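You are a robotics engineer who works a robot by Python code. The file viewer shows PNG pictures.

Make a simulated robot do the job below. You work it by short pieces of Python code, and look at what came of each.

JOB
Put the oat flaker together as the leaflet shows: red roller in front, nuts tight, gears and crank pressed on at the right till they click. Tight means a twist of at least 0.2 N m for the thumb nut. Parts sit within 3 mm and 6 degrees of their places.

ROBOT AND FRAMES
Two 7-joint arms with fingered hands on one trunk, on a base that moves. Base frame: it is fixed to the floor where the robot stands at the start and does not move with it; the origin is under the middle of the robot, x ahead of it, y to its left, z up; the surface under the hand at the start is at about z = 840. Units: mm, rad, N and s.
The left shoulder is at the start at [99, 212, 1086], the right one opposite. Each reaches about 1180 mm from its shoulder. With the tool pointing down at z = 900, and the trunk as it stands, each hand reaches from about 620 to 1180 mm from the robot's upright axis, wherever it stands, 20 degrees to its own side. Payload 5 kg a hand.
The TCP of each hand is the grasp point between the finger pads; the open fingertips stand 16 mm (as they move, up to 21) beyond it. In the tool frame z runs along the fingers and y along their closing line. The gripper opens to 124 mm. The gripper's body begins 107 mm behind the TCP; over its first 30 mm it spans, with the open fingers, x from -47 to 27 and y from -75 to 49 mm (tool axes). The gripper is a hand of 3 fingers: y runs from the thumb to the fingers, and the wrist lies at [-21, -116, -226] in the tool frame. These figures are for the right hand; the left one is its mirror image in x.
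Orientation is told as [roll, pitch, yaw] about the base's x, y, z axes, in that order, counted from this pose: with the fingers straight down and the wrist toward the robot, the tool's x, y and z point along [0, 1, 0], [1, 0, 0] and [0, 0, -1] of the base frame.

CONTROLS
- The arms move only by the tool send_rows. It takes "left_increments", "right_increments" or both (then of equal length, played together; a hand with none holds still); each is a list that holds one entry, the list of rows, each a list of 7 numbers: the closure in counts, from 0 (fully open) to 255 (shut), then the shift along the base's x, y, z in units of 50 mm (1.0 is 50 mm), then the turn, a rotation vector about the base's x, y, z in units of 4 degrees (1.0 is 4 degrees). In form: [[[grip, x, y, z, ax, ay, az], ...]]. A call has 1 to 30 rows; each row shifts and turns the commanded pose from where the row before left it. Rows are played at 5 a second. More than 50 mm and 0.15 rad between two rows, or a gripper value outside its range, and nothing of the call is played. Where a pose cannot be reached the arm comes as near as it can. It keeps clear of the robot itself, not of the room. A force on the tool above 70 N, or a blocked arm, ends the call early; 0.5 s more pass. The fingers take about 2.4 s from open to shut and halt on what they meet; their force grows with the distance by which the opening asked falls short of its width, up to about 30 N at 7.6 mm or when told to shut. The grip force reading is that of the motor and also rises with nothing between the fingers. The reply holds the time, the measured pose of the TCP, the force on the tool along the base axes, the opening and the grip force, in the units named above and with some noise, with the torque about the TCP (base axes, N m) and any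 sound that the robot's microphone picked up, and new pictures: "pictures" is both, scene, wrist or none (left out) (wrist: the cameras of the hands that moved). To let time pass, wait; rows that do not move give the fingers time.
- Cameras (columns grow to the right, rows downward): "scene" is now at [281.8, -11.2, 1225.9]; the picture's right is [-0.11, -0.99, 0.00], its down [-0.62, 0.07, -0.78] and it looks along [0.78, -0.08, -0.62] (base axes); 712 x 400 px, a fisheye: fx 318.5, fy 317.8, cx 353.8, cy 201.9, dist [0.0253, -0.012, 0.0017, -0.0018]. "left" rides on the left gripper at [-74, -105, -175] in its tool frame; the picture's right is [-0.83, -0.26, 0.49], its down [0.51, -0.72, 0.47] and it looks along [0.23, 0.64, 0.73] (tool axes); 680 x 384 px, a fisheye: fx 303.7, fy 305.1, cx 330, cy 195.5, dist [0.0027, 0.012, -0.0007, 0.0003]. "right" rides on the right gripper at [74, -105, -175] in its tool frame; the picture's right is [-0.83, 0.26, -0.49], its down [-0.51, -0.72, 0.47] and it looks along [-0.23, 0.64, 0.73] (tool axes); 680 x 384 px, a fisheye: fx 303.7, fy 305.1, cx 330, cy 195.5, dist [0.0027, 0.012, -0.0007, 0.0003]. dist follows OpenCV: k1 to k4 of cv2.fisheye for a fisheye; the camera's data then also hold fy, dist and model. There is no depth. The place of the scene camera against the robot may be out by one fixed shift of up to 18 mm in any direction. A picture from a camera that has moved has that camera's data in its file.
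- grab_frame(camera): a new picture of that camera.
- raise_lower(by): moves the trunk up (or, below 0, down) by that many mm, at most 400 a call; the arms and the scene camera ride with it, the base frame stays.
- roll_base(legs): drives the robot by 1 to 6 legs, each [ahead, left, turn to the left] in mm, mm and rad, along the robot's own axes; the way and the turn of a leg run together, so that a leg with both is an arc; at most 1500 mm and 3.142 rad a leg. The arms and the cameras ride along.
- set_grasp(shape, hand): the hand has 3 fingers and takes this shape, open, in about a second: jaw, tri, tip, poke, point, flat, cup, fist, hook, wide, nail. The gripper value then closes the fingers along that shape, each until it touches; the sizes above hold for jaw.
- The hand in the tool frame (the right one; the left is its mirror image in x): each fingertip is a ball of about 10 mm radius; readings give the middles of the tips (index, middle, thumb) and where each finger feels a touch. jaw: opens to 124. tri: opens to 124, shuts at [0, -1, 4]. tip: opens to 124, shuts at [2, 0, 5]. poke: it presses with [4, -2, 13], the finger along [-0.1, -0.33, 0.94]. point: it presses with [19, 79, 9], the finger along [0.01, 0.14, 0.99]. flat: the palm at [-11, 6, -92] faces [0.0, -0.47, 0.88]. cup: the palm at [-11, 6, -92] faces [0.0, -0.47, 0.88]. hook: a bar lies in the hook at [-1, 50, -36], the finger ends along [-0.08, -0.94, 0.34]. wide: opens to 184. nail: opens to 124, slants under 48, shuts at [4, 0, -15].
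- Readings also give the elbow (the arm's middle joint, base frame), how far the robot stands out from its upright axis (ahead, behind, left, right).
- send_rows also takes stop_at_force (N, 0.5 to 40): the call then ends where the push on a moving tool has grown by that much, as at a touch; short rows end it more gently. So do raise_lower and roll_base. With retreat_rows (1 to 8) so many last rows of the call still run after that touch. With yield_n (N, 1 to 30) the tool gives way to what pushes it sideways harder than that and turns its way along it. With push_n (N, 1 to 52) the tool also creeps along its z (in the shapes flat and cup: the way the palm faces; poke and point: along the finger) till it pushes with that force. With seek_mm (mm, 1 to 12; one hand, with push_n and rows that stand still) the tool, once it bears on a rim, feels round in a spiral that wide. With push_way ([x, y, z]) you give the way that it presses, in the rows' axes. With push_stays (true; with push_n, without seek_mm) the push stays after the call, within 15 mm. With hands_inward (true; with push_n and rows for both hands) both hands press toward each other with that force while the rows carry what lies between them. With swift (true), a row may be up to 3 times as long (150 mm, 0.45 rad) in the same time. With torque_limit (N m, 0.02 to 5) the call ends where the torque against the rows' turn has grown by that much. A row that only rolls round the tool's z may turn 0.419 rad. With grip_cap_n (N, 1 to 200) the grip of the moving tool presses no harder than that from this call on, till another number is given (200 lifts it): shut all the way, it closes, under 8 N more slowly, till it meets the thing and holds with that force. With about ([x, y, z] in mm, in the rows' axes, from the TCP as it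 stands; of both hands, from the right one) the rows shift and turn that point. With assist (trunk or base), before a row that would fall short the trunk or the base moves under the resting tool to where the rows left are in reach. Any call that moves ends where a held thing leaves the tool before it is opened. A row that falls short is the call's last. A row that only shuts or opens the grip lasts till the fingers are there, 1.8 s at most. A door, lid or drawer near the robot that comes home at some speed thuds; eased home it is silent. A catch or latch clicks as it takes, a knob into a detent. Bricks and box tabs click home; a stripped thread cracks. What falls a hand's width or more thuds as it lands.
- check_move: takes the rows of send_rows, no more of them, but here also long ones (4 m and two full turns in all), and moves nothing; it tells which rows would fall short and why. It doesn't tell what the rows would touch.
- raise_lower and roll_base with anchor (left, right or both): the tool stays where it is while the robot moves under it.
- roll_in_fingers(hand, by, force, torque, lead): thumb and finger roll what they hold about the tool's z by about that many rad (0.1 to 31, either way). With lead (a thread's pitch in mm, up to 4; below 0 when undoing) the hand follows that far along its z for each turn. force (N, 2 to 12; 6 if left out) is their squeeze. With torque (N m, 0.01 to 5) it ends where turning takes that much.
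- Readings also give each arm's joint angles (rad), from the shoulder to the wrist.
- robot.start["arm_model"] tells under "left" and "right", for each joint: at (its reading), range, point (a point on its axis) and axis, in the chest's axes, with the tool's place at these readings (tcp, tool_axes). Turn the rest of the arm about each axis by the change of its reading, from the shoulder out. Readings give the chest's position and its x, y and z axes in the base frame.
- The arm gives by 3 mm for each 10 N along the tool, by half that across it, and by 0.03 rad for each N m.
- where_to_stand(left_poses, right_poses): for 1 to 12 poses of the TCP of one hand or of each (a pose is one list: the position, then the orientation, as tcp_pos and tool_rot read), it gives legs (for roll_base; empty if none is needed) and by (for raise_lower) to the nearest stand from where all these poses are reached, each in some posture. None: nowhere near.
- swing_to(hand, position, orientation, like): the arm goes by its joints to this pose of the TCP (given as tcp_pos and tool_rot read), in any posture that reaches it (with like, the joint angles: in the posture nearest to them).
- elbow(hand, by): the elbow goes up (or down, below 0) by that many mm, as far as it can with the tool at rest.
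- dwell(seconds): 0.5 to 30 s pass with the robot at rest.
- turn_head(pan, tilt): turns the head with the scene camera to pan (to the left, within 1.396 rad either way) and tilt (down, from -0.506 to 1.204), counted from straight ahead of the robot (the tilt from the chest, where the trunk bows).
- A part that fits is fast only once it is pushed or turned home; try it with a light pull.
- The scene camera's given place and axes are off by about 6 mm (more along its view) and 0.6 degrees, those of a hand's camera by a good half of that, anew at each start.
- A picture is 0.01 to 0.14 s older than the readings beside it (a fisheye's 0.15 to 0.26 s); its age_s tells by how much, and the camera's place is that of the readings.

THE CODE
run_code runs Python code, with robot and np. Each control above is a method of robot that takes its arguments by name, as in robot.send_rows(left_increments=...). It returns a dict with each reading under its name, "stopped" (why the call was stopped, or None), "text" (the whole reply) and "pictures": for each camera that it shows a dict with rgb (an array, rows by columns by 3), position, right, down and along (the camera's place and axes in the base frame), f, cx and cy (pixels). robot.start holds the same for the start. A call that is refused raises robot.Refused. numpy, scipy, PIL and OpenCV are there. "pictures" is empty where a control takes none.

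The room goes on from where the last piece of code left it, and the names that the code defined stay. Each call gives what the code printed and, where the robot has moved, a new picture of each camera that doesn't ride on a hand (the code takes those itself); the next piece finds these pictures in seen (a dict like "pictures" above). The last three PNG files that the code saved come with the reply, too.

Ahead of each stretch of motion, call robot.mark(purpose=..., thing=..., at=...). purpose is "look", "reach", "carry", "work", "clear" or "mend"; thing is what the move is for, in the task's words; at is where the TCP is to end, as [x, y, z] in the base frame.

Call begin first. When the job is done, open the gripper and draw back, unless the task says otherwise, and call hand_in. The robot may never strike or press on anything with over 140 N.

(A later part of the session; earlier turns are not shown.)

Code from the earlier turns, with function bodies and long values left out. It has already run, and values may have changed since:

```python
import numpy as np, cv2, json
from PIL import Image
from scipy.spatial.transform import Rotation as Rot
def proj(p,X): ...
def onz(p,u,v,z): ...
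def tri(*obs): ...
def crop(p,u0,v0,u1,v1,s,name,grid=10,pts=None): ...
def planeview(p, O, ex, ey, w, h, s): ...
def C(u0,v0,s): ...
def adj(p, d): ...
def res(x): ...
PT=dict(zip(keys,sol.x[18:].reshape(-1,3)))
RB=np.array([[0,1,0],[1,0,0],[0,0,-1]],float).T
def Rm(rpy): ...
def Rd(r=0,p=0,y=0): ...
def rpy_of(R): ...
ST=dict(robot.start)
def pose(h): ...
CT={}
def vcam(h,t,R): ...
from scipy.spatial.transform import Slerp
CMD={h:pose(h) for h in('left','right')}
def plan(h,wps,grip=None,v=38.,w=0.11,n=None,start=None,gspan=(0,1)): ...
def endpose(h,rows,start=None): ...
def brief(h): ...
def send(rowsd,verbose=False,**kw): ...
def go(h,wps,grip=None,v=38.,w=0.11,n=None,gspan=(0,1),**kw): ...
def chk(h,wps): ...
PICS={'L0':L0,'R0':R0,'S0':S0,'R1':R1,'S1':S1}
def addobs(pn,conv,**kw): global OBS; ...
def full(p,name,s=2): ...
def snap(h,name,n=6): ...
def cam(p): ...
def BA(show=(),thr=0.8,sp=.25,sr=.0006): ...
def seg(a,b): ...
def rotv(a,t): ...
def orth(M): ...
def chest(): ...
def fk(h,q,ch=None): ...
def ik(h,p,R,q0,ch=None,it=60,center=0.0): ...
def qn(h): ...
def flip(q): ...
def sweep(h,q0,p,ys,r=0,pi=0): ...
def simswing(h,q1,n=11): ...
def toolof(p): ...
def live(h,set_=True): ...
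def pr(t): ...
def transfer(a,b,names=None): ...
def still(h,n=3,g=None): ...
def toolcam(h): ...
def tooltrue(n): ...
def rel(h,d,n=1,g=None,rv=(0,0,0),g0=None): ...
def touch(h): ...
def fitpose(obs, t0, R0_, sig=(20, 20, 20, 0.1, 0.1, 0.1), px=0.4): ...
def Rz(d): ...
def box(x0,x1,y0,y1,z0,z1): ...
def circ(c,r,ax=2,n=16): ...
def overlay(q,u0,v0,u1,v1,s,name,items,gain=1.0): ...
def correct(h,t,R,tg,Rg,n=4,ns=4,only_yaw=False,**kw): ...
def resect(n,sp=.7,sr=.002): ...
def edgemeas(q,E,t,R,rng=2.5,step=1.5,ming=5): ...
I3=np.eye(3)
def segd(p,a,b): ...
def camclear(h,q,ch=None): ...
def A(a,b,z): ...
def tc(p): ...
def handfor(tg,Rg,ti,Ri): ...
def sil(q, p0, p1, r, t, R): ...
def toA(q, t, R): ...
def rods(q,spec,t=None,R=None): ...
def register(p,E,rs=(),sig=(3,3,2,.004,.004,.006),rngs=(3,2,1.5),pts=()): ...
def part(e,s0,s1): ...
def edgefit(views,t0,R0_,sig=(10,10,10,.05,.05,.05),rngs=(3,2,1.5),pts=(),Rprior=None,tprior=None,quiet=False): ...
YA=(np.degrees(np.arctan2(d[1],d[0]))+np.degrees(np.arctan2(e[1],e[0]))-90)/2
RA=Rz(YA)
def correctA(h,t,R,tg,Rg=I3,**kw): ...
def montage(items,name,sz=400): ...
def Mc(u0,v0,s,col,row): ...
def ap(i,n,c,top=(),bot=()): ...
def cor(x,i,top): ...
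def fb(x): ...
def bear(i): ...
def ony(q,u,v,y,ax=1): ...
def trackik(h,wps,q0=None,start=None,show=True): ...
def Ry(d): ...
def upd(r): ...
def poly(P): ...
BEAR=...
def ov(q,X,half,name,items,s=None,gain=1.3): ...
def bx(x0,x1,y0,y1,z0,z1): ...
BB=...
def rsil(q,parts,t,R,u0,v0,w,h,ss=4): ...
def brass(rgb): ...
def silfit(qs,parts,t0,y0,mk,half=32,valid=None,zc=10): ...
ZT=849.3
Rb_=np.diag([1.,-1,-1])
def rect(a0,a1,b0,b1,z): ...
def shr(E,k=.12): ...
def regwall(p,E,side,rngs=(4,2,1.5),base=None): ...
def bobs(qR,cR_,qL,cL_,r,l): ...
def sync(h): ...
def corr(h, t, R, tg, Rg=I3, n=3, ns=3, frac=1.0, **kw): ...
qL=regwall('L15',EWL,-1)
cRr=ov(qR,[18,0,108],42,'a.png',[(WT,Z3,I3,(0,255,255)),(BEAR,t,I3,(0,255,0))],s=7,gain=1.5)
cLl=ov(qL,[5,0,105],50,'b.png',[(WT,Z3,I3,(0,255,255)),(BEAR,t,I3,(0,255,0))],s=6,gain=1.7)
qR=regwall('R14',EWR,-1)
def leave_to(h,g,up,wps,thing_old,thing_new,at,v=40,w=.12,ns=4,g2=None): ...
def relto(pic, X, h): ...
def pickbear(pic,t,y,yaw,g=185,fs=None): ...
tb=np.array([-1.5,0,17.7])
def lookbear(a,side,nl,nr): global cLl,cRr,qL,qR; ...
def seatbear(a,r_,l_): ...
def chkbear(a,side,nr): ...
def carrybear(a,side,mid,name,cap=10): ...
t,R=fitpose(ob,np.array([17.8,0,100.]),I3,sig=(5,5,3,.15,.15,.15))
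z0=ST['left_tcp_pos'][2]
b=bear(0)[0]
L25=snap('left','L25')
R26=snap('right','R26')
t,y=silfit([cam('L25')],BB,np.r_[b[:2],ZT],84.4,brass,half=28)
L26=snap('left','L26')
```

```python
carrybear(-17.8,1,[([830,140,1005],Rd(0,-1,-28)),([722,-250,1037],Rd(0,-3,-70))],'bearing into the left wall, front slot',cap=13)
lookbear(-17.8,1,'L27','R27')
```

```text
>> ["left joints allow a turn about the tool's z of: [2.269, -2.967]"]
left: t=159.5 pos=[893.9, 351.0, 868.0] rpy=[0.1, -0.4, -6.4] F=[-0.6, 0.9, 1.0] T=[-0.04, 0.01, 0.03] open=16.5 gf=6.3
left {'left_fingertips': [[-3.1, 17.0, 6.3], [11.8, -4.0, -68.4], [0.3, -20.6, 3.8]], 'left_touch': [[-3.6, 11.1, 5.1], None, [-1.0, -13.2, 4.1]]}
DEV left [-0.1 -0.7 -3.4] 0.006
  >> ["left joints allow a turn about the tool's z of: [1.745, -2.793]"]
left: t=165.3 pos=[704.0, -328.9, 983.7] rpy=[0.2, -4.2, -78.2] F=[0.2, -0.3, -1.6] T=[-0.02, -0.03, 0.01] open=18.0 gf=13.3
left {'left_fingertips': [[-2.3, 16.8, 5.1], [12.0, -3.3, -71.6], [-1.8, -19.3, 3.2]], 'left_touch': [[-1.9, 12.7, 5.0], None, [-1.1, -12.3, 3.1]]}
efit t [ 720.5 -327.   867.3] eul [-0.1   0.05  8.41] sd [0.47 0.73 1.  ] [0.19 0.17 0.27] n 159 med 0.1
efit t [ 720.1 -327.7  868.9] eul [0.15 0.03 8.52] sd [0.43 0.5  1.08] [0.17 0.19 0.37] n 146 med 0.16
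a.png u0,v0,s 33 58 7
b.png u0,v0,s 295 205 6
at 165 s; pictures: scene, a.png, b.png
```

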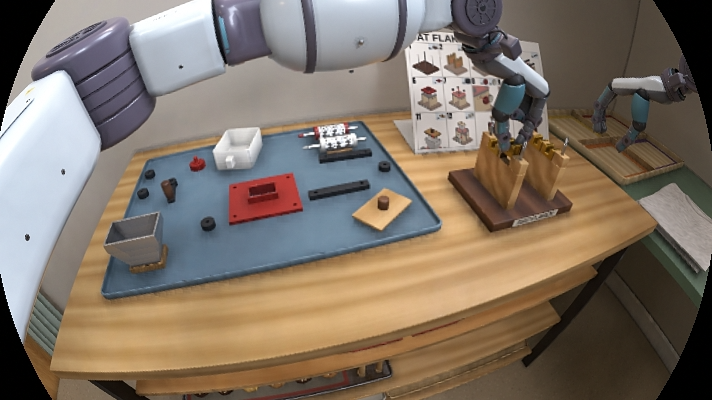

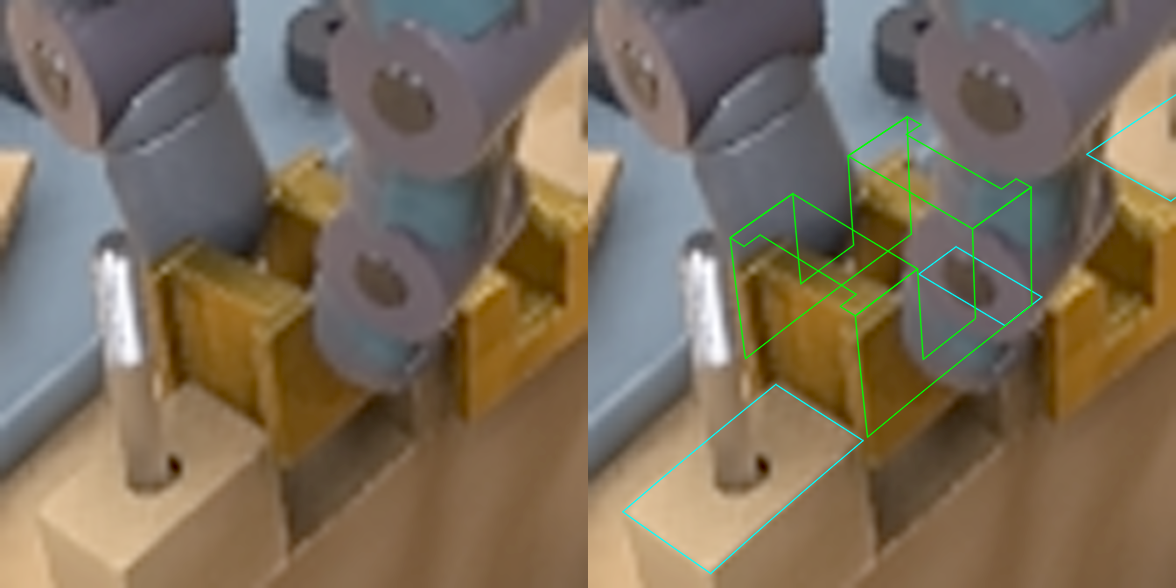

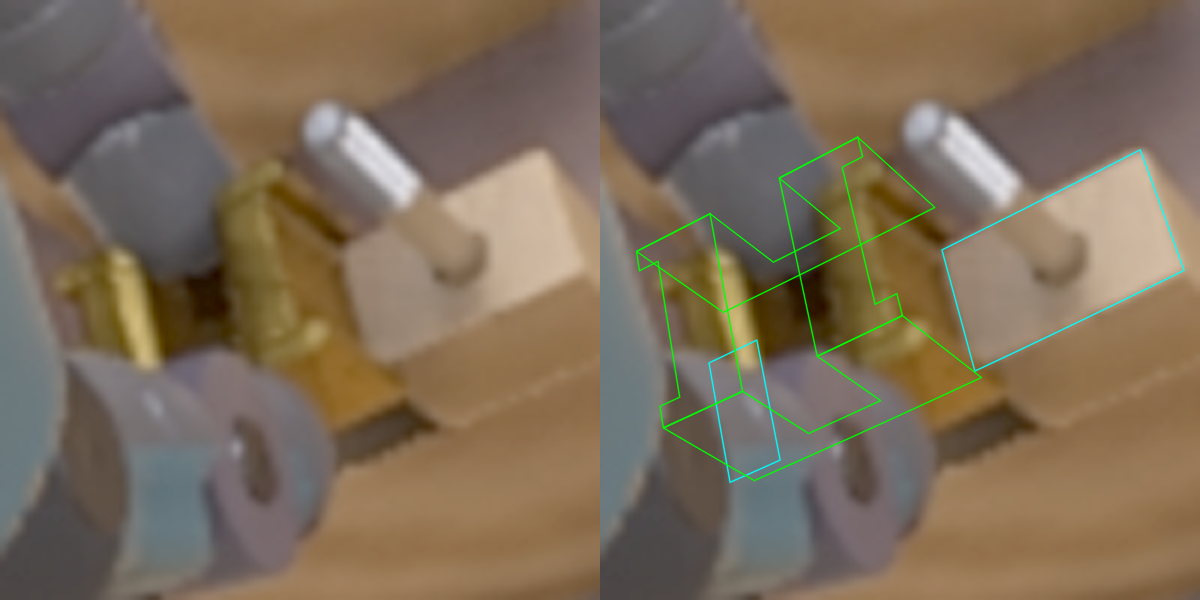

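```python
ob=bobs(qR,cRr,qL,cLl,[(144,270),(158,397),(270,337),(282,466),(316,148)],[(277,160),(350,238),(327,334),(405,393),(56,278)]);t,R=fitpose(ob,np.array([-17.8,0,99.]),I3,sig=(5,5,3,.15,.15,.15))
if np.hypot(t[0]+17.8,t[1])<1.2:
    z0=ST['left_tcp_pos'][2]
    robot.mark(purpose='work',thing='bearing down into its slot',at=(CMD['left'][0]-[0,0,20]).round().tolist())
    r=send({'left':rel('left',RA@np.r_[-17.8-t[0],-t[1],-3],2)+rel('left',[0,0,-20],7)},stop_at_force=4);print('went',round(z0-ST['left_tcp_pos'][2],1))
    chkbear(-17.8,1,'R28')
```

```text
fit t [-17.8   0.7  96.8] eul [-0.45  0.36  1.55] sd [0.2 0.2 0.2] [0.76 0.57 0.41] res [-0.1, 0.1, 0.2, -1.0, 0.1, 1.1, 0.2, -0.3, -0.4, -0.1, -0.2, 0.2, 0.2, -1.8, -0.0, 0.3, -0.3, 0.1, 0.5, 0.1]
  >> ["left joints allow a turn about the tool's z of: [1.745, -2.793]", "stopped in row 9 (left hand): the force on the tool changed by as much as was asked; the commanded pose now lies on the row's line, as far along as the tool got"]
STOPPED stopped in row 9 (left hand): the force on the tool changed by as much as was asked; the commanded pose now lies on the row's line, as far along as the tool got
left: t=167.9 pos=[705.1, -328.1, 966.3] rpy=[0.2, -4.2, -78.2] F=[-0.8, -0.2, 1.1] T=[0.01, 0.01, -0.01] open=18.0 gf=13.2
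went 17.4
efit t [ 720.6 -326.8  867.5] eul [-0.16  0.03  8.54] sd [0.47 0.73 0.98] [0.19 0.18 0.27] n 158 med 0.11
a.png u0,v0,s 34 68 7
at 168 s; pictures: scene, a.png
```

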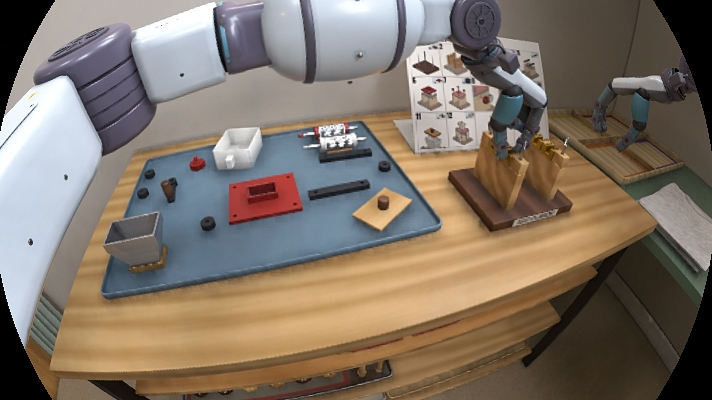

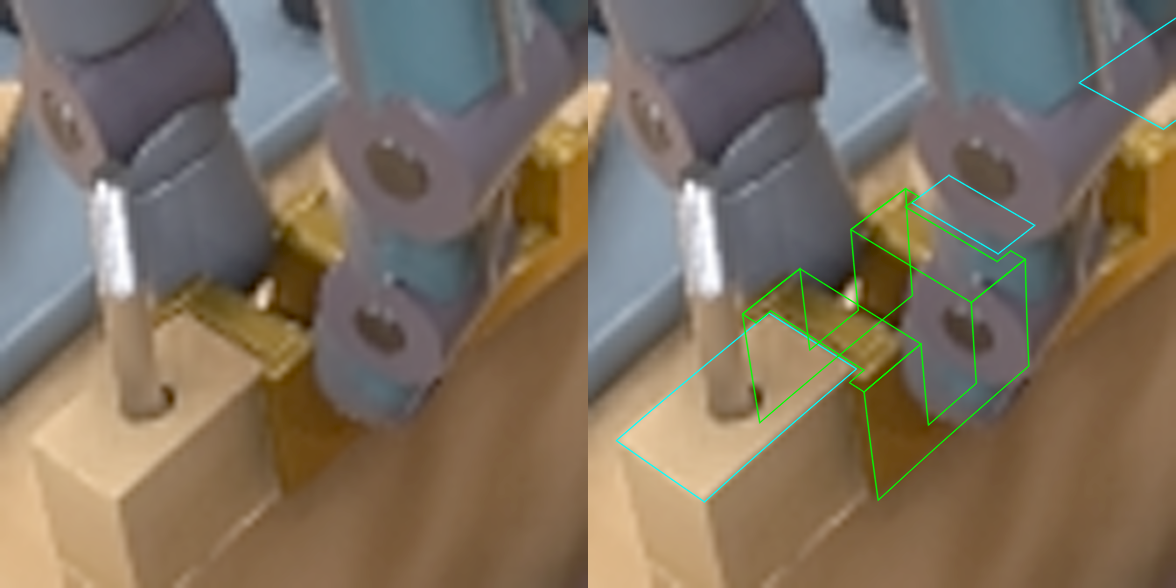

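```python
tR,RR=toolof(PICS['R12'])
def sideview(q,t,R,x,name,y0=-90,y1=90,z0=-110,z1=30,s=6):
    im=planeview(q,t+R@np.array([x,y0,z0]),R[:,1],R[:,2],y1-y0,z1-z0,s);im=np.clip(255*(im/255.)**.6,0,255).astype(np.uint8).copy()
    for y in range(y0,y1,10):
        cv2.line(im,(int((y-y0)*s),0),(int((y-y0)*s),im.shape[0]),(255,255,0) if y==0 else (90,90,90),1);cv2.putText(im,str(y),(int((y-y0)*s)+2,12),0,.4,(255,255,0),1)
    for z in range(z0,z1,10):
        cv2.line(im,(0,int((z-z0)*s)),(im.shape[1],int((z-z0)*s)),(255,255,0) if z==0 else (90,90,90),1);cv2.putText(im,str(z),(2,int((z-z0)*s)-2),0,.4,(255,255,0),1)
    Image.fromarray(im).save(name)
sideview(cam('L14'),tR,RR,9,'a.png')
# rollers seen from above at axis height
im=planeview(cam('L21'),[1080,90,868],[0,-1,0],[-1,0,0],240,210,5).copy()
for y in range(90,-150,-10):cv2.line(im,((90-y)*5,0),((90-y)*5,8),(255,255,0),1);cv2.putText(im,str(y),((90-y)*5,20),0,.35,(255,255,0),1)
for x in range(1080,870,-10):cv2.line(im,(0,(1080-x)*5),(8,(1080-x)*5),(255,255,0),1);cv2.putText(im,str(x),(10,(1080-x)*5),0,.35,(255,255,0),1)
Image.fromarray(im).save('b.png')
for uv in[(320,188),(450,133),(600,55)]:print(onz(cam('L21'),*uv,846))
```

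```text
[1100.67291052  140.77134486  846.        ]
[1105.13627121  -25.52294318  846.        ]
[1136.55114391 -257.79880268  846.        ]
at 168 s; pictures: a.png, b.png
```

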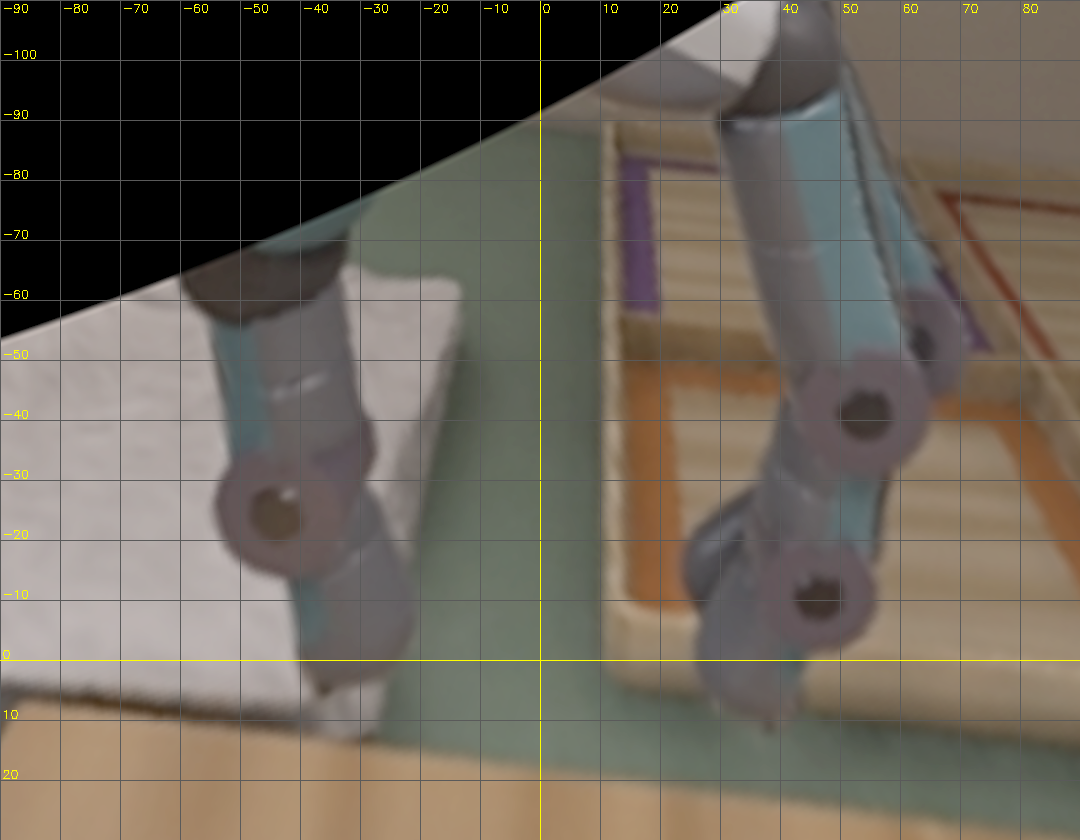

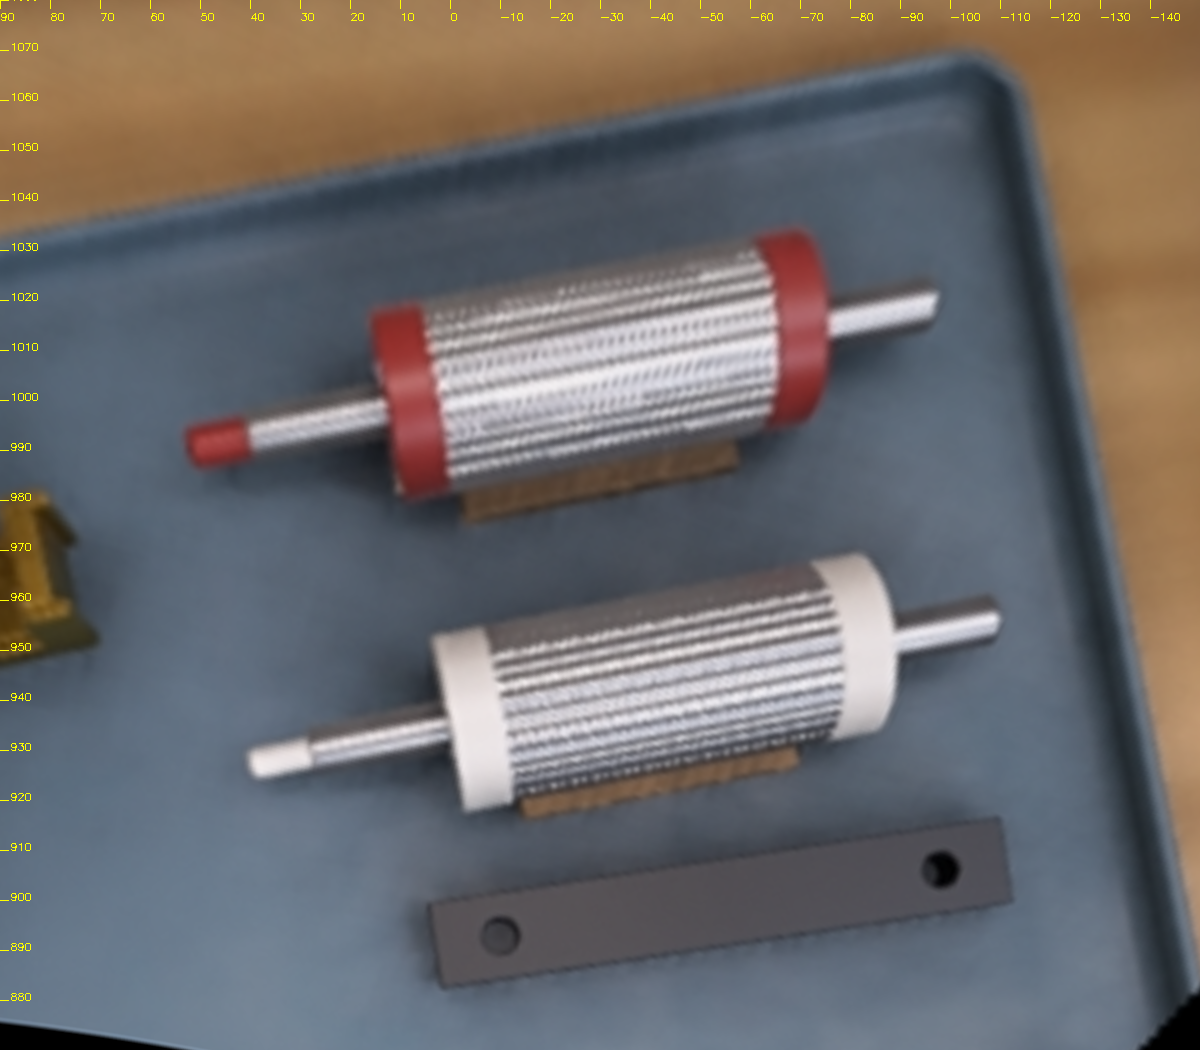

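```python
CMD['left']=sync('left');CMD['right']=sync('right')
def Rpl(lean):return Rz(YA)@Ry(-lean)@Rz(-180)@RB
W0=np.array([943.3,-41.5,868.5]);Rp0=Rd(0,-5,10.9)
for h,mid in(('left',-80),('right',100)):
    print(h)
    seq=[(CMD[h][0]+[0,0,80],None),(W0+[0,0,70],Rp0),(W0+[0,0,6],None),(W0+[0,0,90],None),([830,-200,1060],Rd(0,0,mid)),(A(17.8,0,170),Rpl(30)),(A(17.8,0,88),Rpl(30)),(A(-17.8,0,88),Rpl(38))]
    r=chk(h,seq)
    R_=CMD[h][1];s2=[]
    for p,Q in seq:R_=R_ if Q is None else Q;s2.append((p,R_))
    trackik(h,s2)
```

```text
left
left hand would fall short: row 6, 7 (row 6: joint 2 at its end (1 is at the shoulder); short by 25.0 mm and 0.209 rad; another posture of the arm reaches the last pose; with assist the robot looks for a place from which the rows are in reach)
left fingertips at the last pose, as now bent (base frame): [[698.0, -385.0, 938.0], [670.0, -403.0, 1011.0], [725.0, -382.0, 962.0]]
[ 706. -329. 1047.] [  0.  -4. -78.] [ 2.22  0.05 -1.21  1.42  1.53 -1.21 -0.  ] err 0.0 cam 108 el [ 579.  202. 1109.]
[943. -42. 938.] [ 0. -5. 11.] [ 2.21  0.31 -1.44  1.38  0.86 -1.47  1.25] err 0.0 cam 108 el [ 567.  322. 1096.]
[943. -42. 874.] [ 0. -5. 11.] [ 2.16  0.31 -1.49  1.39  0.81 -1.41  1.31] err 0.0 cam 108 el [ 565.  325. 1067.]
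[943. -42. 958.] [ 0. -5. 11.] [ 2.26  0.3  -1.47  1.37  0.91 -1.46  1.26] err 0.0 cam 108 el [ 566.  321. 1117.]
[ 830. -200. 1060.] [  0.   0. -80.] [ 2.24  0.13 -1.14  1.14  1.66 -1.38 -0.38] err 0.0 cam 95 el [ 578.  240. 1117.]
[ 746. -379. 1036.] [   0.   30. -172.] [ 2.57 -0.4  -1.74  0.59  2.14 -1.68 -1.87] err 48.9 cam 64 el [ 500.   -8. 1234.]
[ 746. -379.  954.] [   0.   30. -172.] [ 2.49 -0.4  -1.8   0.7   2.12 -1.58 -1.86] err 44.6 cam 69 el [ 511.   -7. 1199.]
[ 711. -385.  954.] [   0.   38. -172.] [ 2.41 -0.37 -1.57  0.95  1.75 -1.62 -1.68] err 15.9 cam 57 el [ 524.    6. 1174.]
right
right hand would fall short: row 2, 3, 4, 5 (row 2: the arm would meet the other arm; short by 305.0 mm and 0.035 rad; another posture of the arm reaches the last pose; with assist the robot looks for a place from which the rows are in reach)
right fingertips at the last pose, as now bent (base frame): [[690.0, -396.0, 930.0], [687.0, -372.0, 930.0], [740.0, -380.0, 973.0]]
[ 705. -590. 1082.] [ 2. -6.  6.] [ 1.95  1.46 -0.84  1.69  1.55 -1.3   0.12] err 0.0 cam 108 el [ 181. -684. 1090.]
[943. -42. 938.] [ 0. -5. 11.] [ 2.08  0.5  -1.25  1.48  0.94 -1.28  0.76] err 0.0 cam 108 el [ 533. -413. 1046.]
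[943. -42. 874.] [ 0. -5. 11.] [ 2.01  0.51 -1.28  1.49  0.88 -1.21  0.79] err 0.0 cam 108 el [ 527. -417. 1015.]
[943. -42. 958.] [ 0. -5. 11.] [ 2.12  0.5  -1.25  1.47  0.97 -1.29  0.75] err 0.0 cam 108 el [ 535. -412. 1060.]
[ 830. -200. 1060.] [  0.   0. 100.] [ 2.26  0.66 -1.2   1.19  2.07 -1.69 -1.08] err 0.0 cam 37 el [ 496. -480. 1122.]
[ 746. -379. 1036.] [   0.   30. -172.] [ 2.57  1.   -1.65  1.64  1.85 -1.89 -2.61] err 0.0 cam 102 el [ 369. -595. 1187.]
[ 746. -379.  954.] [   0.   30. -172.] [ 2.45  1.04 -1.64  1.71  1.77 -1.79 -2.6 ] err 0.0 cam 103 el [ 366. -605. 1150.]
[ 711. -385.  954.] [   0.   38. -172.] [ 2.37  1.17 -1.53  1.9   1.69 -1.72 -2.55] err 0.0 cam 103 el [ 316. -638. 1125.]
at 168 s; pictures: scene
```

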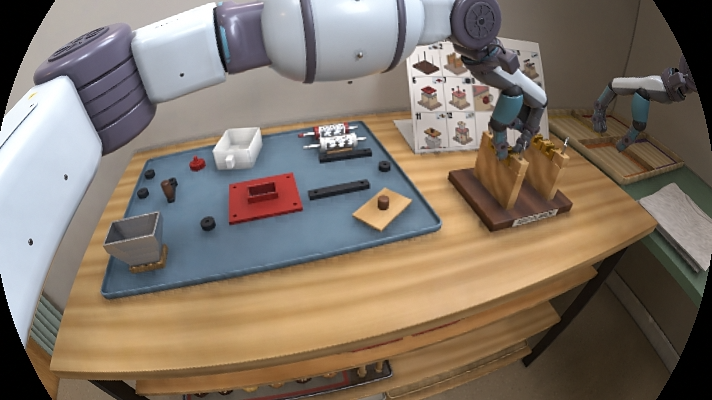

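```python
def obst(top=136):
    P=[A(a,b,z) for a in(-46,46) for b in(-56,56) for z in(98,top)]+[A(a,b,98) for a in(-60,60) for b in(-65,65)]
    return np.array(P)
LEAF=np.array([PT['lfBL']+(PT['lfBR']-PT['lfBL'])*a+(PT['lfTL']-PT['lfBL'])*b for a in np.linspace(0,1,9) for b in np.linspace(0,1,7)])
def armclear(h,q,P,ch=None):
    t,R,ax,pt=fk(h,q,ch);c=t+R@CT[h]['pos']
    caps=[(pt[1],pt[3],62),(pt[3],pt[5],58),(pt[5],t+R@np.array([0,-20,-120]),48),(c,c+1e-3,25)]
    return min(segd(p,a,b)-r for p in P for a,b,r in caps)
def swivel(h,q,dz,ch=None):
    p,R,ax,pt=fk(h,q,ch);z0=pt[3][2];q=q.copy()
    for i in range(200):
        t,Q,ax,pt=fk(h,q,ch)
        if (pt[3][2]-z0-dz)*np.sign(dz)>=0:break
        J=np.vstack([np.cross(ax,t-pt).T/300,ax.T]);n=np.linalg.svd(J)[2][-1]
        dzq=sum(n[j]*np.cross(ax[j],pt[3]-pt[j])[2] for j in range(3));q=ik(h,p,R,q+.02*n*np.sign(dzq*dz),ch,it=5)[0]
    return q
def track2(h,wps,q,start,P,ch=None,center=0.03,steps=8):
    p,R=start
    for p1,R1_ in wps:
        p1=np.array(p1,float);R1_=R if R1_ is None else R1_;sl=Slerp([0,1],Rot.from_matrix([R,R1_]));worst=0;cl=1e3;lc=1e3
        for s in np.linspace(0,1,steps+1)[1:]:
            q,e,a,el=ik(h,p+(p1-p)*s,sl(s).as_matrix(),q,ch,center=center,it=8);worst=max(worst,e);cl=min(cl,armclear(h,q,P,ch));lc=min(lc,armclear(h,q,LEAF,ch))
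        p,R=p1,R1_
        print(p.round(),np.degrees(rpy_of(R)).round(),q.round(2),'err',round(worst,1),'cam',round(camclear(h,q,ch)),'el',el.round(),'clear',round(cl),round(lc))
    return q
seq=[([740,-500,1070],None),([850,-200,1040],Rp0),(W0+[0,0,70],Rp0),(W0+[0,0,6],None),(W0+[0,0,90],None),([830,-200,1060],Rd(0,0,100)),(A(17.8,0,170),Rpl(30)),(A(17.8,0,88),Rpl(30))]
for dz in(1,80,150):
    q=swivel('right',qn('right'),dz);print(dz,q.round(2));track2('right',seq,q,CMD['right'],obst())
```

```text
1 [ 2.    1.54 -1.09  1.75  1.56 -1.1   0.13]
[ 740. -500. 1070.] [ 2. -6.  6.] [ 2.09  1.37 -1.02  1.78  1.45 -1.29  0.31] err 0.0 cam 108 el [ 228. -674. 1091.] clear 138 312
[ 850. -200. 1040.] [ 0. -5. 11.] [ 2.15  0.84 -1.14  1.75  1.14 -1.39  0.67] err 0.0 cam 108 el [ 443. -546. 1084.] clear 120 186
[943. -42. 938.] [ 0. -5. 11.] [ 2.09  0.51 -1.26  1.48  0.95 -1.27  0.76] err 0.0 cam 108 el [ 533. -414. 1049.] clear 41 136
[943. -42. 874.] [ 0. -5. 11.] [ 2.02  0.52 -1.29  1.49  0.89 -1.21  0.79] err 0.0 cam 108 el [ 527. -418. 1018.] clear 12 135
[943. -42. 958.] [ 0. -5. 11.] [ 2.11  0.5  -1.25  1.47  0.97 -1.29  0.75] err 0.0 cam 108 el [ 535. -412. 1059.] clear 16 136
[ 830. -200. 1060.] [  0.   0. 100.] [ 2.18  0.63 -1.05  1.19  1.97 -1.76 -1.04] err 0.0 cam 33 el [ 504. -470. 1096.] clear 58 138
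[ 746. -379. 1036.] [   0.   30. -172.] [ 2.42  1.   -1.44  1.64  1.78 -1.98 -2.59] err 0.0 cam 101 el [ 381. -595. 1152.] clear 112 197
[ 746. -379.  954.] [   0.   30. -172.] [ 2.41  1.04 -1.59  1.71  1.76 -1.81 -2.6 ] err 0.0 cam 103 el [ 368. -606. 1141.] clear 41 250
80 [ 2.97  1.54 -2.08  1.75  1.59 -1.07  0.13]
[ 740. -500. 1070.] [ 2. -6.  6.] [ 2.57  1.39 -1.56  1.78  1.52 -1.19  0.32] err 0.0 cam 108 el [ 212. -676. 1129.] clear 138 312
[ 850. -200. 1040.] [ 0. -5. 11.] [ 2.4   0.88 -1.49  1.75  1.27 -1.22  0.74] err 0.0 cam 108 el [ 423. -559. 1156.] clear 120 186
[943. -42. 938.] [ 0. -5. 11.] [ 2.25  0.53 -1.5   1.48  1.07 -1.15  0.85] err 0.0 cam 108 el [ 529. -424. 1110.] clear 76 136
[943. -42. 874.] [ 0. -5. 11.] [ 2.16  0.54 -1.5   1.49  0.99 -1.1   0.88] err 0.0 cam 108 el [ 529. -426. 1070.] clear 33 135
[943. -42. 958.] [ 0. -5. 11.] [ 2.23  0.53 -1.42  1.47  1.06 -1.2   0.81] err 0.0 cam 108 el [ 531. -421. 1102.] clear 39 136
[ 830. -200. 1060.] [  0.   0. 100.] [ 2.24  0.66 -1.16  1.19  2.04 -1.71 -1.07] err 0.0 cam 36 el [ 498. -477. 1115.] clear 82 138
[ 746. -379. 1036.] [   0.   30. -172.] [ 2.42  1.   -1.44  1.64  1.78 -1.98 -2.59] err 0.0 cam 101 el [ 381. -595. 1152.] clear 112 197
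[ 746. -379.  954.] [   0.   30. -172.] [ 2.41  1.04 -1.59  1.71  1.76 -1.81 -2.6 ] err 0.0 cam 103 el [ 368. -606. 1141.] clear 41 250
150 [ 2.97  1.54 -2.08  1.75  1.59 -1.07  0.13]
[ 740. -500. 1070.] [ 2. -6.  6.] [ 2.57  1.39 -1.56  1.78  1.52 -1.19  0.32] err 0.0 cam 108 el [ 212. -676. 1129.] clear 138 312
[ 850. -200. 1040.] [ 0. -5. 11.] [ 2.4   0.88 -1.49  1.75  1.27 -1.22  0.74] err 0.0 cam 108 el [ 423. -559. 1156.] clear 120 186
[943. -42. 938.] [ 0. -5. 11.] [ 2.25  0.53 -1.5   1.48  1.07 -1.15  0.85] err 0.0 cam 108 el [ 529. -424. 1110.] clear 76 136
[943. -42. 874.] [ 0. -5. 11.] [ 2.16  0.54 -1.5   1.49  0.99 -1.1   0.88] err 0.0 cam 108 el [ 529. -426. 1070.] clear 33 135
[943. -42. 958.] [ 0. -5. 11.] [ 2.23  0.53 -1.42  1.47  1.06 -1.2   0.81] err 0.0 cam 108 el [ 531. -421. 1102.] clear 39 136
[ 830. -200. 1060.] [  0.   0. 100.] [ 2.24  0.66 -1.16  1.19  2.04 -1.71 -1.07] err 0.0 cam 36 el [ 498. -477. 1115.] clear 82 138
[ 746. -379. 1036.] [   0.   30. -172.] [ 2.42  1.   -1.44  1.64  1.78 -1.98 -2.59] err 0.0 cam 101 el [ 381. -595. 1152.] clear 112 197
[ 746. -379.  954.] [   0.   30. -172.] [ 2.41  1.04 -1.59  1.71  1.76 -1.81 -2.6 ] err 0.0 cam 103 el [ 368. -606. 1141.] clear 41 250
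at 168 s; pictures: none, as the robot has not moved
```

```python
robot.mark(purpose='clear',thing='bearing',at=[690,210,1040])
r=send({'left':still('left',1,170)})
rl=plan('left',[(CMD['left'][0]+[0,0,64],None),([700,-150,1055],Rd(0,0,-65)),([690,210,1040],Rd(0,0,-30))],v=42,w=.12)
rr=plan('right',[([735,-510,1070],None),([850,-210,1045],Rp0),(W0+[-4,0,75],Rp0)],v=36,w=.1,grip=173)
n0=len(rl)-7
r=send({'left':rl[:n0]})
robot.mark(purpose='reach',thing='white roller',at=(W0+[0,0,7]).round().tolist())
r=send({'left':rl[n0:],'right':rr+still('right',4,173)})
print(qn('right'),ST['right_elbow'],armclear('right',qn('right'),obst()));touch('right')
R29=snap('right','R29');full(R29,'a.png');S8=snap('scene','S8')
```

```text
>> ["left joints allow a turn about the tool's z of: [1.745, -2.793]"]
left: t=169.4 pos=[705.1, -328.1, 966.0] rpy=[0.2, -4.2, -78.2] F=[-0.5, 0.8, -0.1] T=[-0.01, 0.0, -0.03] open=42.6 gf=0.0
DEV left [-2.3 -1.5  1.5] 0.008
  >> ["left joints allow a turn about the tool's z of: [3.142, -2.793]"]
left: t=172.7 pos=[693.5, -4.8, 1055.5] rpy=[0.3, -0.3, -50.9] F=[-0.3, -0.4, 0.1] T=[0.01, 0.01, 0.0] open=42.6 gf=0.2
DEV left [-2.7 -1.4  0.7] 0.003
DEV right [-0.8  0.9  2.6] 0.003
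  >> ["left joints allow a turn about the tool's z of: [3.316, -2.618]", "right joints allow a turn about the tool's z of: [2.269, -2.094]"]
left: t=178.3 pos=[687.3, 208.6, 1040.7] rpy=[-0.1, -0.2, -30.1] F=[0.2, 0.3, 0.6] T=[-0.03, 0.01, -0.02] open=42.6 gf=0.0
right: t=178.3 pos=[938.5, -40.6, 946.1] rpy=[0.0, -5.2, 10.9] F=[-0.5, -0.1, -0.3] T=[0.01, -0.02, 0.0] open=41.6 gf=0.1
[ 2.066  0.497 -1.197  1.492  0.922 -1.316  0.749] [530.8, -407.7, 1036.2] 36.66651315053551
right {'right_fingertips': [[7.3, 29.7, 5.1], [-14.6, 28.4, 3.3], [0.1, -31.5, 3.4]]}
at 178 s; pictures: scene, a.png
```

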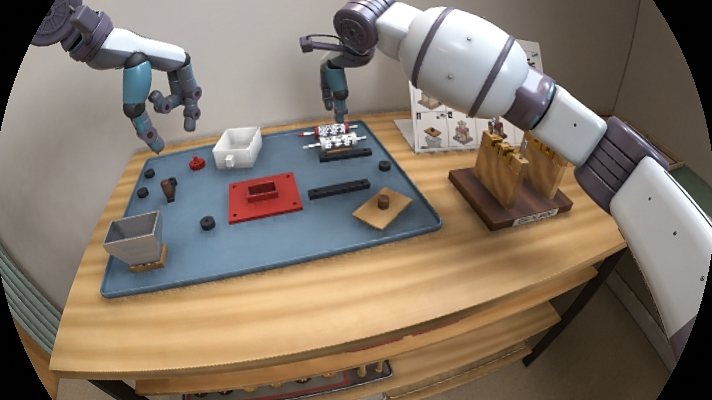

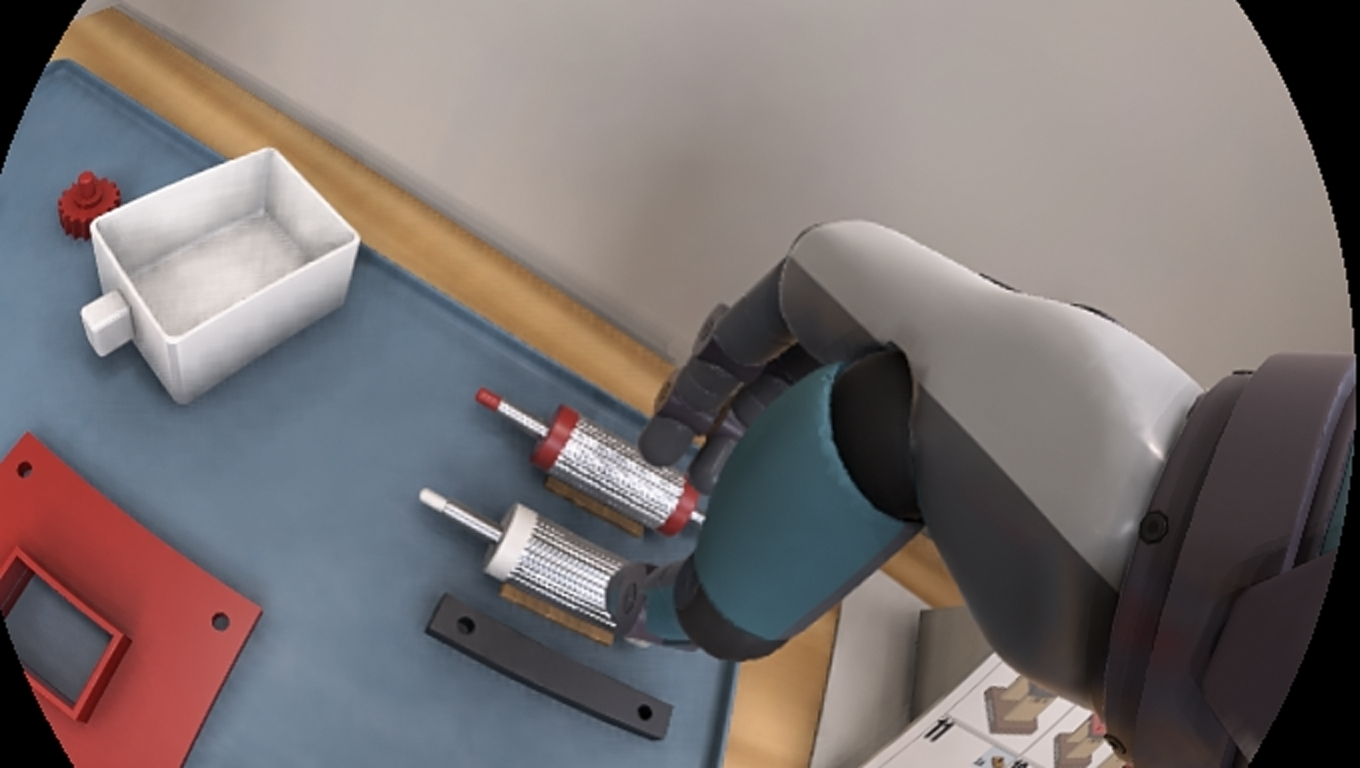

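```python
r=upd(robot.elbow(hand='right',by=70));r=upd(robot.dwell(seconds=.5));brief('right');print(qn('right'),ST['right_elbow'],armclear('right',qn('right'),obst()))
R30=snap('right','R30')
RL0,RL1,RB_,RR_=-83.5,67.5,42.5,17.5
ROLL=sum([circ((0,y,0),RR_,ax=1,n=20) for y in(-RB_,-RB_+10,RB_-10,RB_)],[])+sum([circ((0,y,0),4,ax=1,n=10) for y in(RL0,RL0+12,RL1)],[])+[((0,RL0,0),(0,RL1,0))]
def arc(q,y,r,t,R,side,span=70,n=8):
    # part of a circle about the model's y: side=+1 the half facing the camera, -1 the other
    c=R.T@(q['position']-t);a0=np.arctan2(c[2],c[0])+(0 if side>0 else np.pi)
    P=[(r*np.cos(a),y,r*np.sin(a)) for a in a0+np.radians(np.linspace(-span,span,n+1))];return list(zip(P[:-1],P[1:]))
def rollE(q,t,R,far=True,body=(-40,40)):
    E=sil(q,(0,RL0+1,0),(0,RL0+11,0),4,t,R)+sil(q,(0,-RB_+1,0),(0,-RB_+9,0),RR_,t,R)+arc(q,-RB_+10,RR_,t,R,1)
    if far:E+=sil(q,(0,RB_-9,0),(0,RB_-1,0),RR_,t,R)+arc(q,RB_-10,RR_,t,R,1)+arc(q,RB_,RR_,t,R,1,55)
    if body:E+=sil(q,(0,body[0],0),(0,body[1],0),RR_,t,R)[:2]
    return E
R0c=np.array([1006.7,-28.9,868.5])
for n in('L21','L16'):
    q=cam(n)
    for t0,y in((W0,10.9),(R0c,11.2)):
        Rr=Rz(y+180);edgefit([(q,rollE(q,t0,Rr,body=None))],t0,Rr,sig=(4,4,3,.001,.001,.03))
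q=cam('R30');out=[]
for t0,y,far in((W0,10.9,False),(R0c,11.2,True)):
    Rr=Rz(y+180);out.append(edgefit([(q,rollE(q,t0,Rr,far,body=None))],t0,Rr,sig=(4,4,.7,.001,.001,.01)))
overlay(q,195,180,365,380,6,'a.png',[(ROLL,*o,(0,255,0)) for o in out])
```

```text
right: t=179.9 pos=[938.4, -40.6, 946.2] rpy=[0.0, -5.2, 10.9] F=[-1.5, 0.3, -0.2] T=[0.0, -0.02, 0.03] open=41.6 gf=0.1
[ 2.225  0.534 -1.449  1.491  1.051 -1.182  0.841] [529.6, -424.6, 1096.9] 72.44008123382395
efit t [943.6 -41.3 865.5] eul [  -0.     -0.   -169.02] sd [0.25 0.19 0.66] [0.06 0.06 0.26] n 107 med 0.14
efit t [1006.9  -28.3  866. ] eul [  -0.     -0.   -168.97] sd [0.48 0.2  0.8 ] [0.06 0.06 0.28] n 104 med 0.21
efit t [943.7 -42.7 865.8] eul [  -0.     -0.   -168.98] sd [0.16 0.11 0.57] [0.06 0.06 0.23] n 117 med 0.11
efit t [1007.1  -29.9  865.6] eul [   0.     -0.   -168.88] sd [0.35 0.12 0.7 ] [0.06 0.06 0.24] n 117 med 0.24
efit t [941.4 -42.3 868.4] eul [  -0.     -0.   -169.35] sd [0.64 0.31 0.69] [0.06 0.06 0.48] n 42 med 0.31
efit t [1004.8  -28.5  867.8] eul [   0.     0.  -168.1] sd [0.62 0.26 0.64] [0.06 0.06 0.32] n 83 med 0.27
at 180 s; pictures: scene, a.png
```

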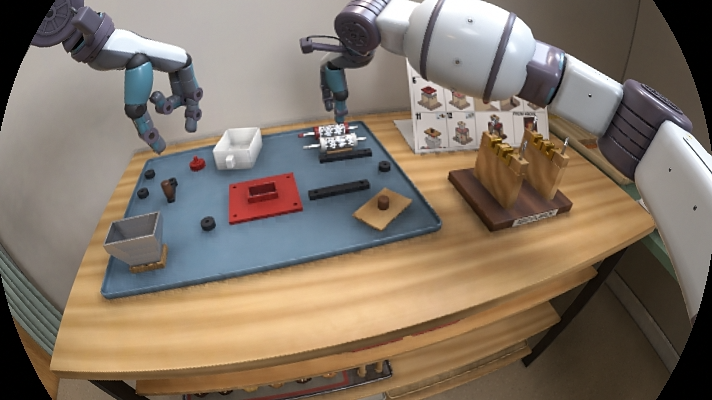

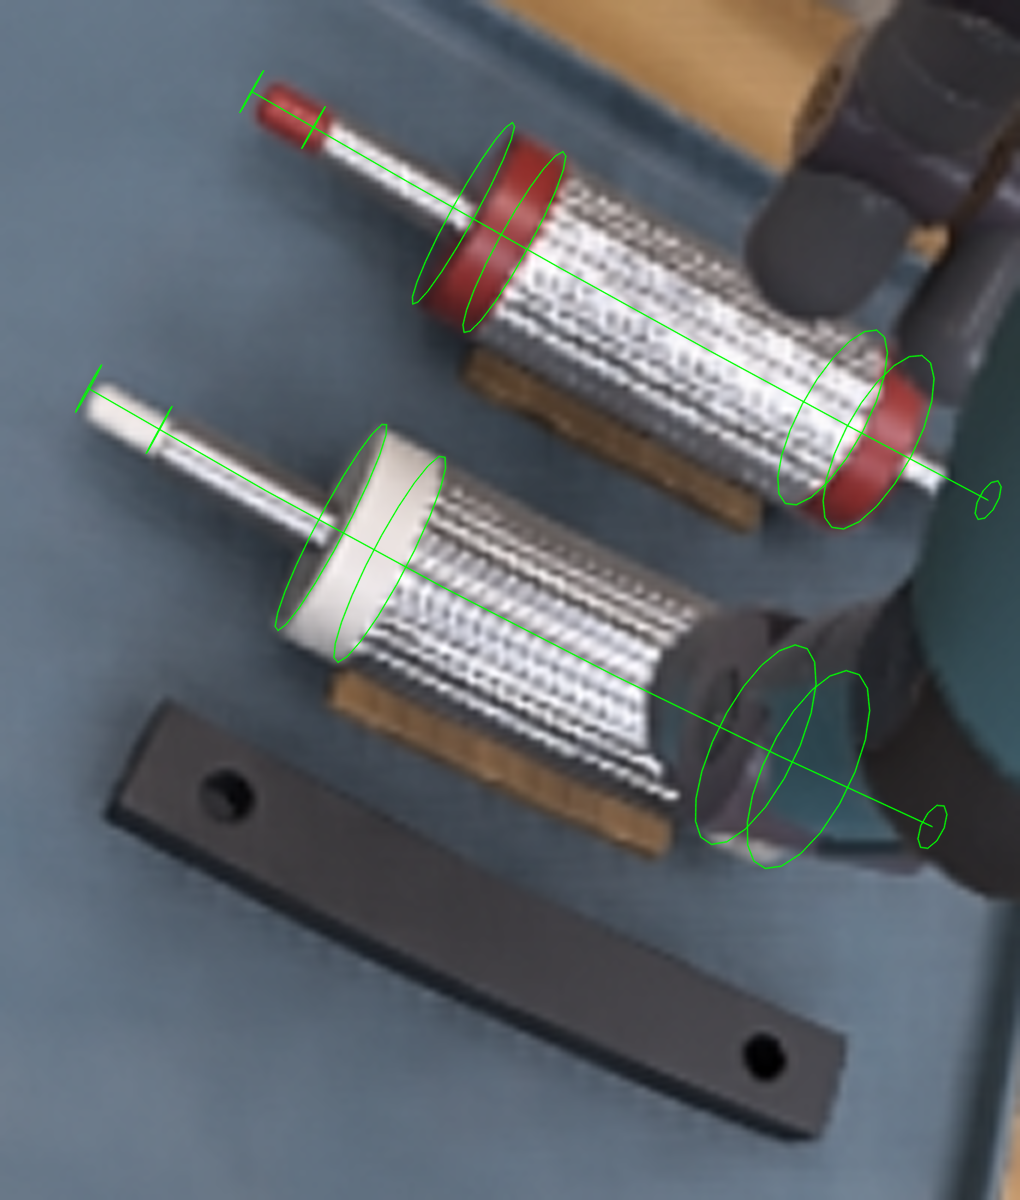

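```python
out=[]
for t0,y,far in((W0,11,False),(R0c,11.1,True)):
    Rr=Rz(y+180);t0=np.r_[t0[:2],866.5];out.append(edgefit([(q,rollE(q,t0,Rr,far,body=None))],t0,Rr,sig=(4,4,.3,.001,.001,.003)))
CMD['right']=sync('right')
tw_=relto(R30,out[0][0],'right');print(tw_)
Rg=Rd(0,-5,11);pg=tw_-Rg@np.array([-2,-.8,4])+[0,0,2.5];pg[2]=(pg[2]+873)/2;print(pg)
r=send({'right':plan('right',[(pg+[-1.5,0,30],Rg),(pg,Rg)],v=10)+still('right',3)},stop_at_force=6);touch('right')
print(ST['right_elbow'],armclear('right',qn('right'),obst()))
R31=snap('right','R31');q=cam('R31');Rr=Rz(191)
t,R=edgefit([(q,rollE(q,out[0][0],Rr,False,body=None))],out[0][0],Rr,sig=(4,4,.7,.001,.001,.005),rngs=(5,3,2,1.5));tt,Rt=toolof(R31);print('in tool',(Rt.T@(t-tt)).round(1))
ov(q,t+[-5,25,0],80,'a.png',[(ROLL,t,R,(0,255,0))])
```

```text
efit t [942.4 -42.4 866.5] eul [  -0.     -0.   -169.03] sd [0.41 0.28 0.3 ] [0.06 0.06 0.17] n 41 med 0.35
efit t [1005.2  -28.8  866.4] eul [   0.      0.   -168.81] sd [0.46 0.22 0.29] [0.06 0.06 0.16] n 83 med 0.35
[941.93628625 -42.45392242 867.75753081]
[941.99476391 -40.40512212 873.6560171 ]
  >> ["right joints allow a turn about the tool's z of: [2.443, -2.094]"]
right: t=183.7 pos=[943.0, -41.8, 872.5] rpy=[0.1, -4.8, 10.8] F=[0.1, 0.0, 0.6] T=[-0.03, 0.02, 0.02] open=41.6 gf=0.1
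right {'right_fingertips': [[7.3, 29.7, 5.1], [-14.6, 28.4, 3.3], [0.1, -31.5, 3.4]]}
[526.9, -421.8, 1065.8] 30.00318344152268
efit t [941.3 -43.7 866.2] eul [   0.     -0.   -168.99] sd [0.58 0.21 0.68] [0.06 0.06 0.28] n 44 med 0.26
in tool [-0.5 -2.7  5.6]
a.png u0,v0,s 217 168 3
at 184 s; pictures: scene, a.png
```

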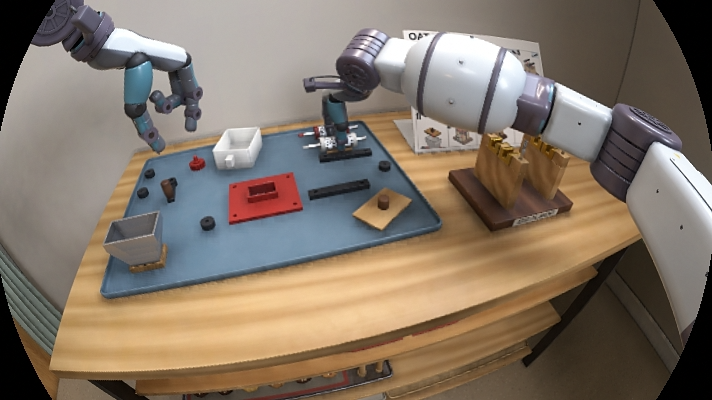

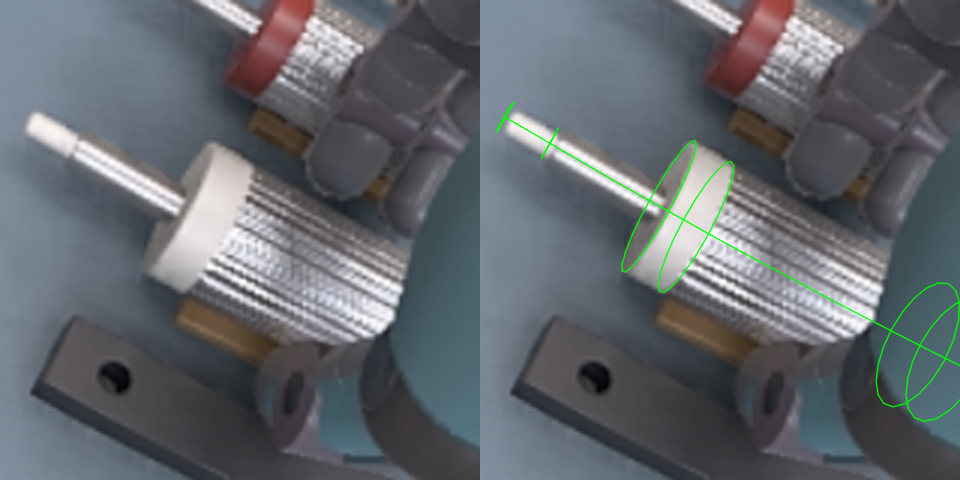

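```python
r=send({'right':rel('right',[-1,0,-1.2],1)+still('right',2,255)},grip_cap_n=200);touch('right')
robot.mark(purpose='carry',thing='white roller into the back bearings',at=A(17.8,0,90).round().tolist())
r=send({'right':plan('right',[(CMD['right'][0]+[-3,0,45],None)],v=16)+still('right',3)});touch('right');print(ST['right_mean force'])
R32=snap('right','R32');q=tc(R32)
RT0=Rot.from_euler('z',90,degrees=True).as_matrix()   # model y along tool -x
def inhand_roller(p,t0=np.array([-1,-1,5.])):
    q=tc(p);E=rollE(q,t0,RT0,False,body=None)
    t,R=edgefit([(q,E)],t0,RT0,sig=(4,3,3,.001,.05,.05),rngs=(5,3,2,1.5))
    E=rollE(q,t,R,False,body=None)+sil(q,(0,-30,0),(0,-5,0),RR_,t,R)+sil(q,(0,RL0+14,0),(0,-RB_-6,0),4,t,R)
    t,R=edgefit([(q,E)],t,R,sig=(4,2,2,.001,.05,.05),rngs=(2,1.5),tprior=t0,Rprior=RT0);print('axis in tool',R[:,1].round(4))
    ov(q,t+[25,0,0],75,'a.png',[(ROLL,t,R,(0,255,0))],s=4);return t,R
ti,Ri=inhand_roller(R32)
```

```text
>> ["right joints allow a turn about the tool's z of: [2.443, -2.094]"]
right: t=185.2 pos=[942.5, -41.9, 871.5] rpy=[0.1, -4.9, 10.7] F=[0.7, -0.2, -0.3] T=[0.02, 0.01, -0.03] open=29.1 gf=30.3
right {'right_fingertips': [[7.5, 22.4, 4.5], [-14.7, 24.1, 3.9], [0.2, -24.5, 2.6]], 'right_touch': [[8.2, 17.6, 6.0], [-15.4, 17.0, 6.0], [0.2, -17.4, 4.9]]}
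  >> ["right joints allow a turn about the tool's z of: [2.443, -2.094]", 'stopped in row 5 (right hand): the held thing left the tool; the commanded pose is now the measured one']
STOPPED stopped in row 5 (right hand): the held thing left the tool; the commanded pose is now the measured one
right: t=186.5 pos=[941.0, -42.1, 896.4] rpy=[0.1, -4.8, 10.7] F=[0.6, 0.7, 0.4] T=[0.03, 0.02, 0.0] open=4.6 gf=0.0
right {'right_fingertips': [[7.8, 14.9, 5.8], [-15.8, 14.2, 5.6], [0.2, -13.6, 3.4]]}
Traceback (most recent call last):
  File "code88", line 4, in <module>
    r=send({'right':plan('right',[(CMD['right'][0]+[-3,0,45],None)],v=16)+still('right',3)});touch('right');print(ST['right_mean force'])
                                                                                                                  ~~^^^^^^^^^^^^^^^^^^^^
KeyError: 'right_mean force'
at 186 s; pictures: scene
```

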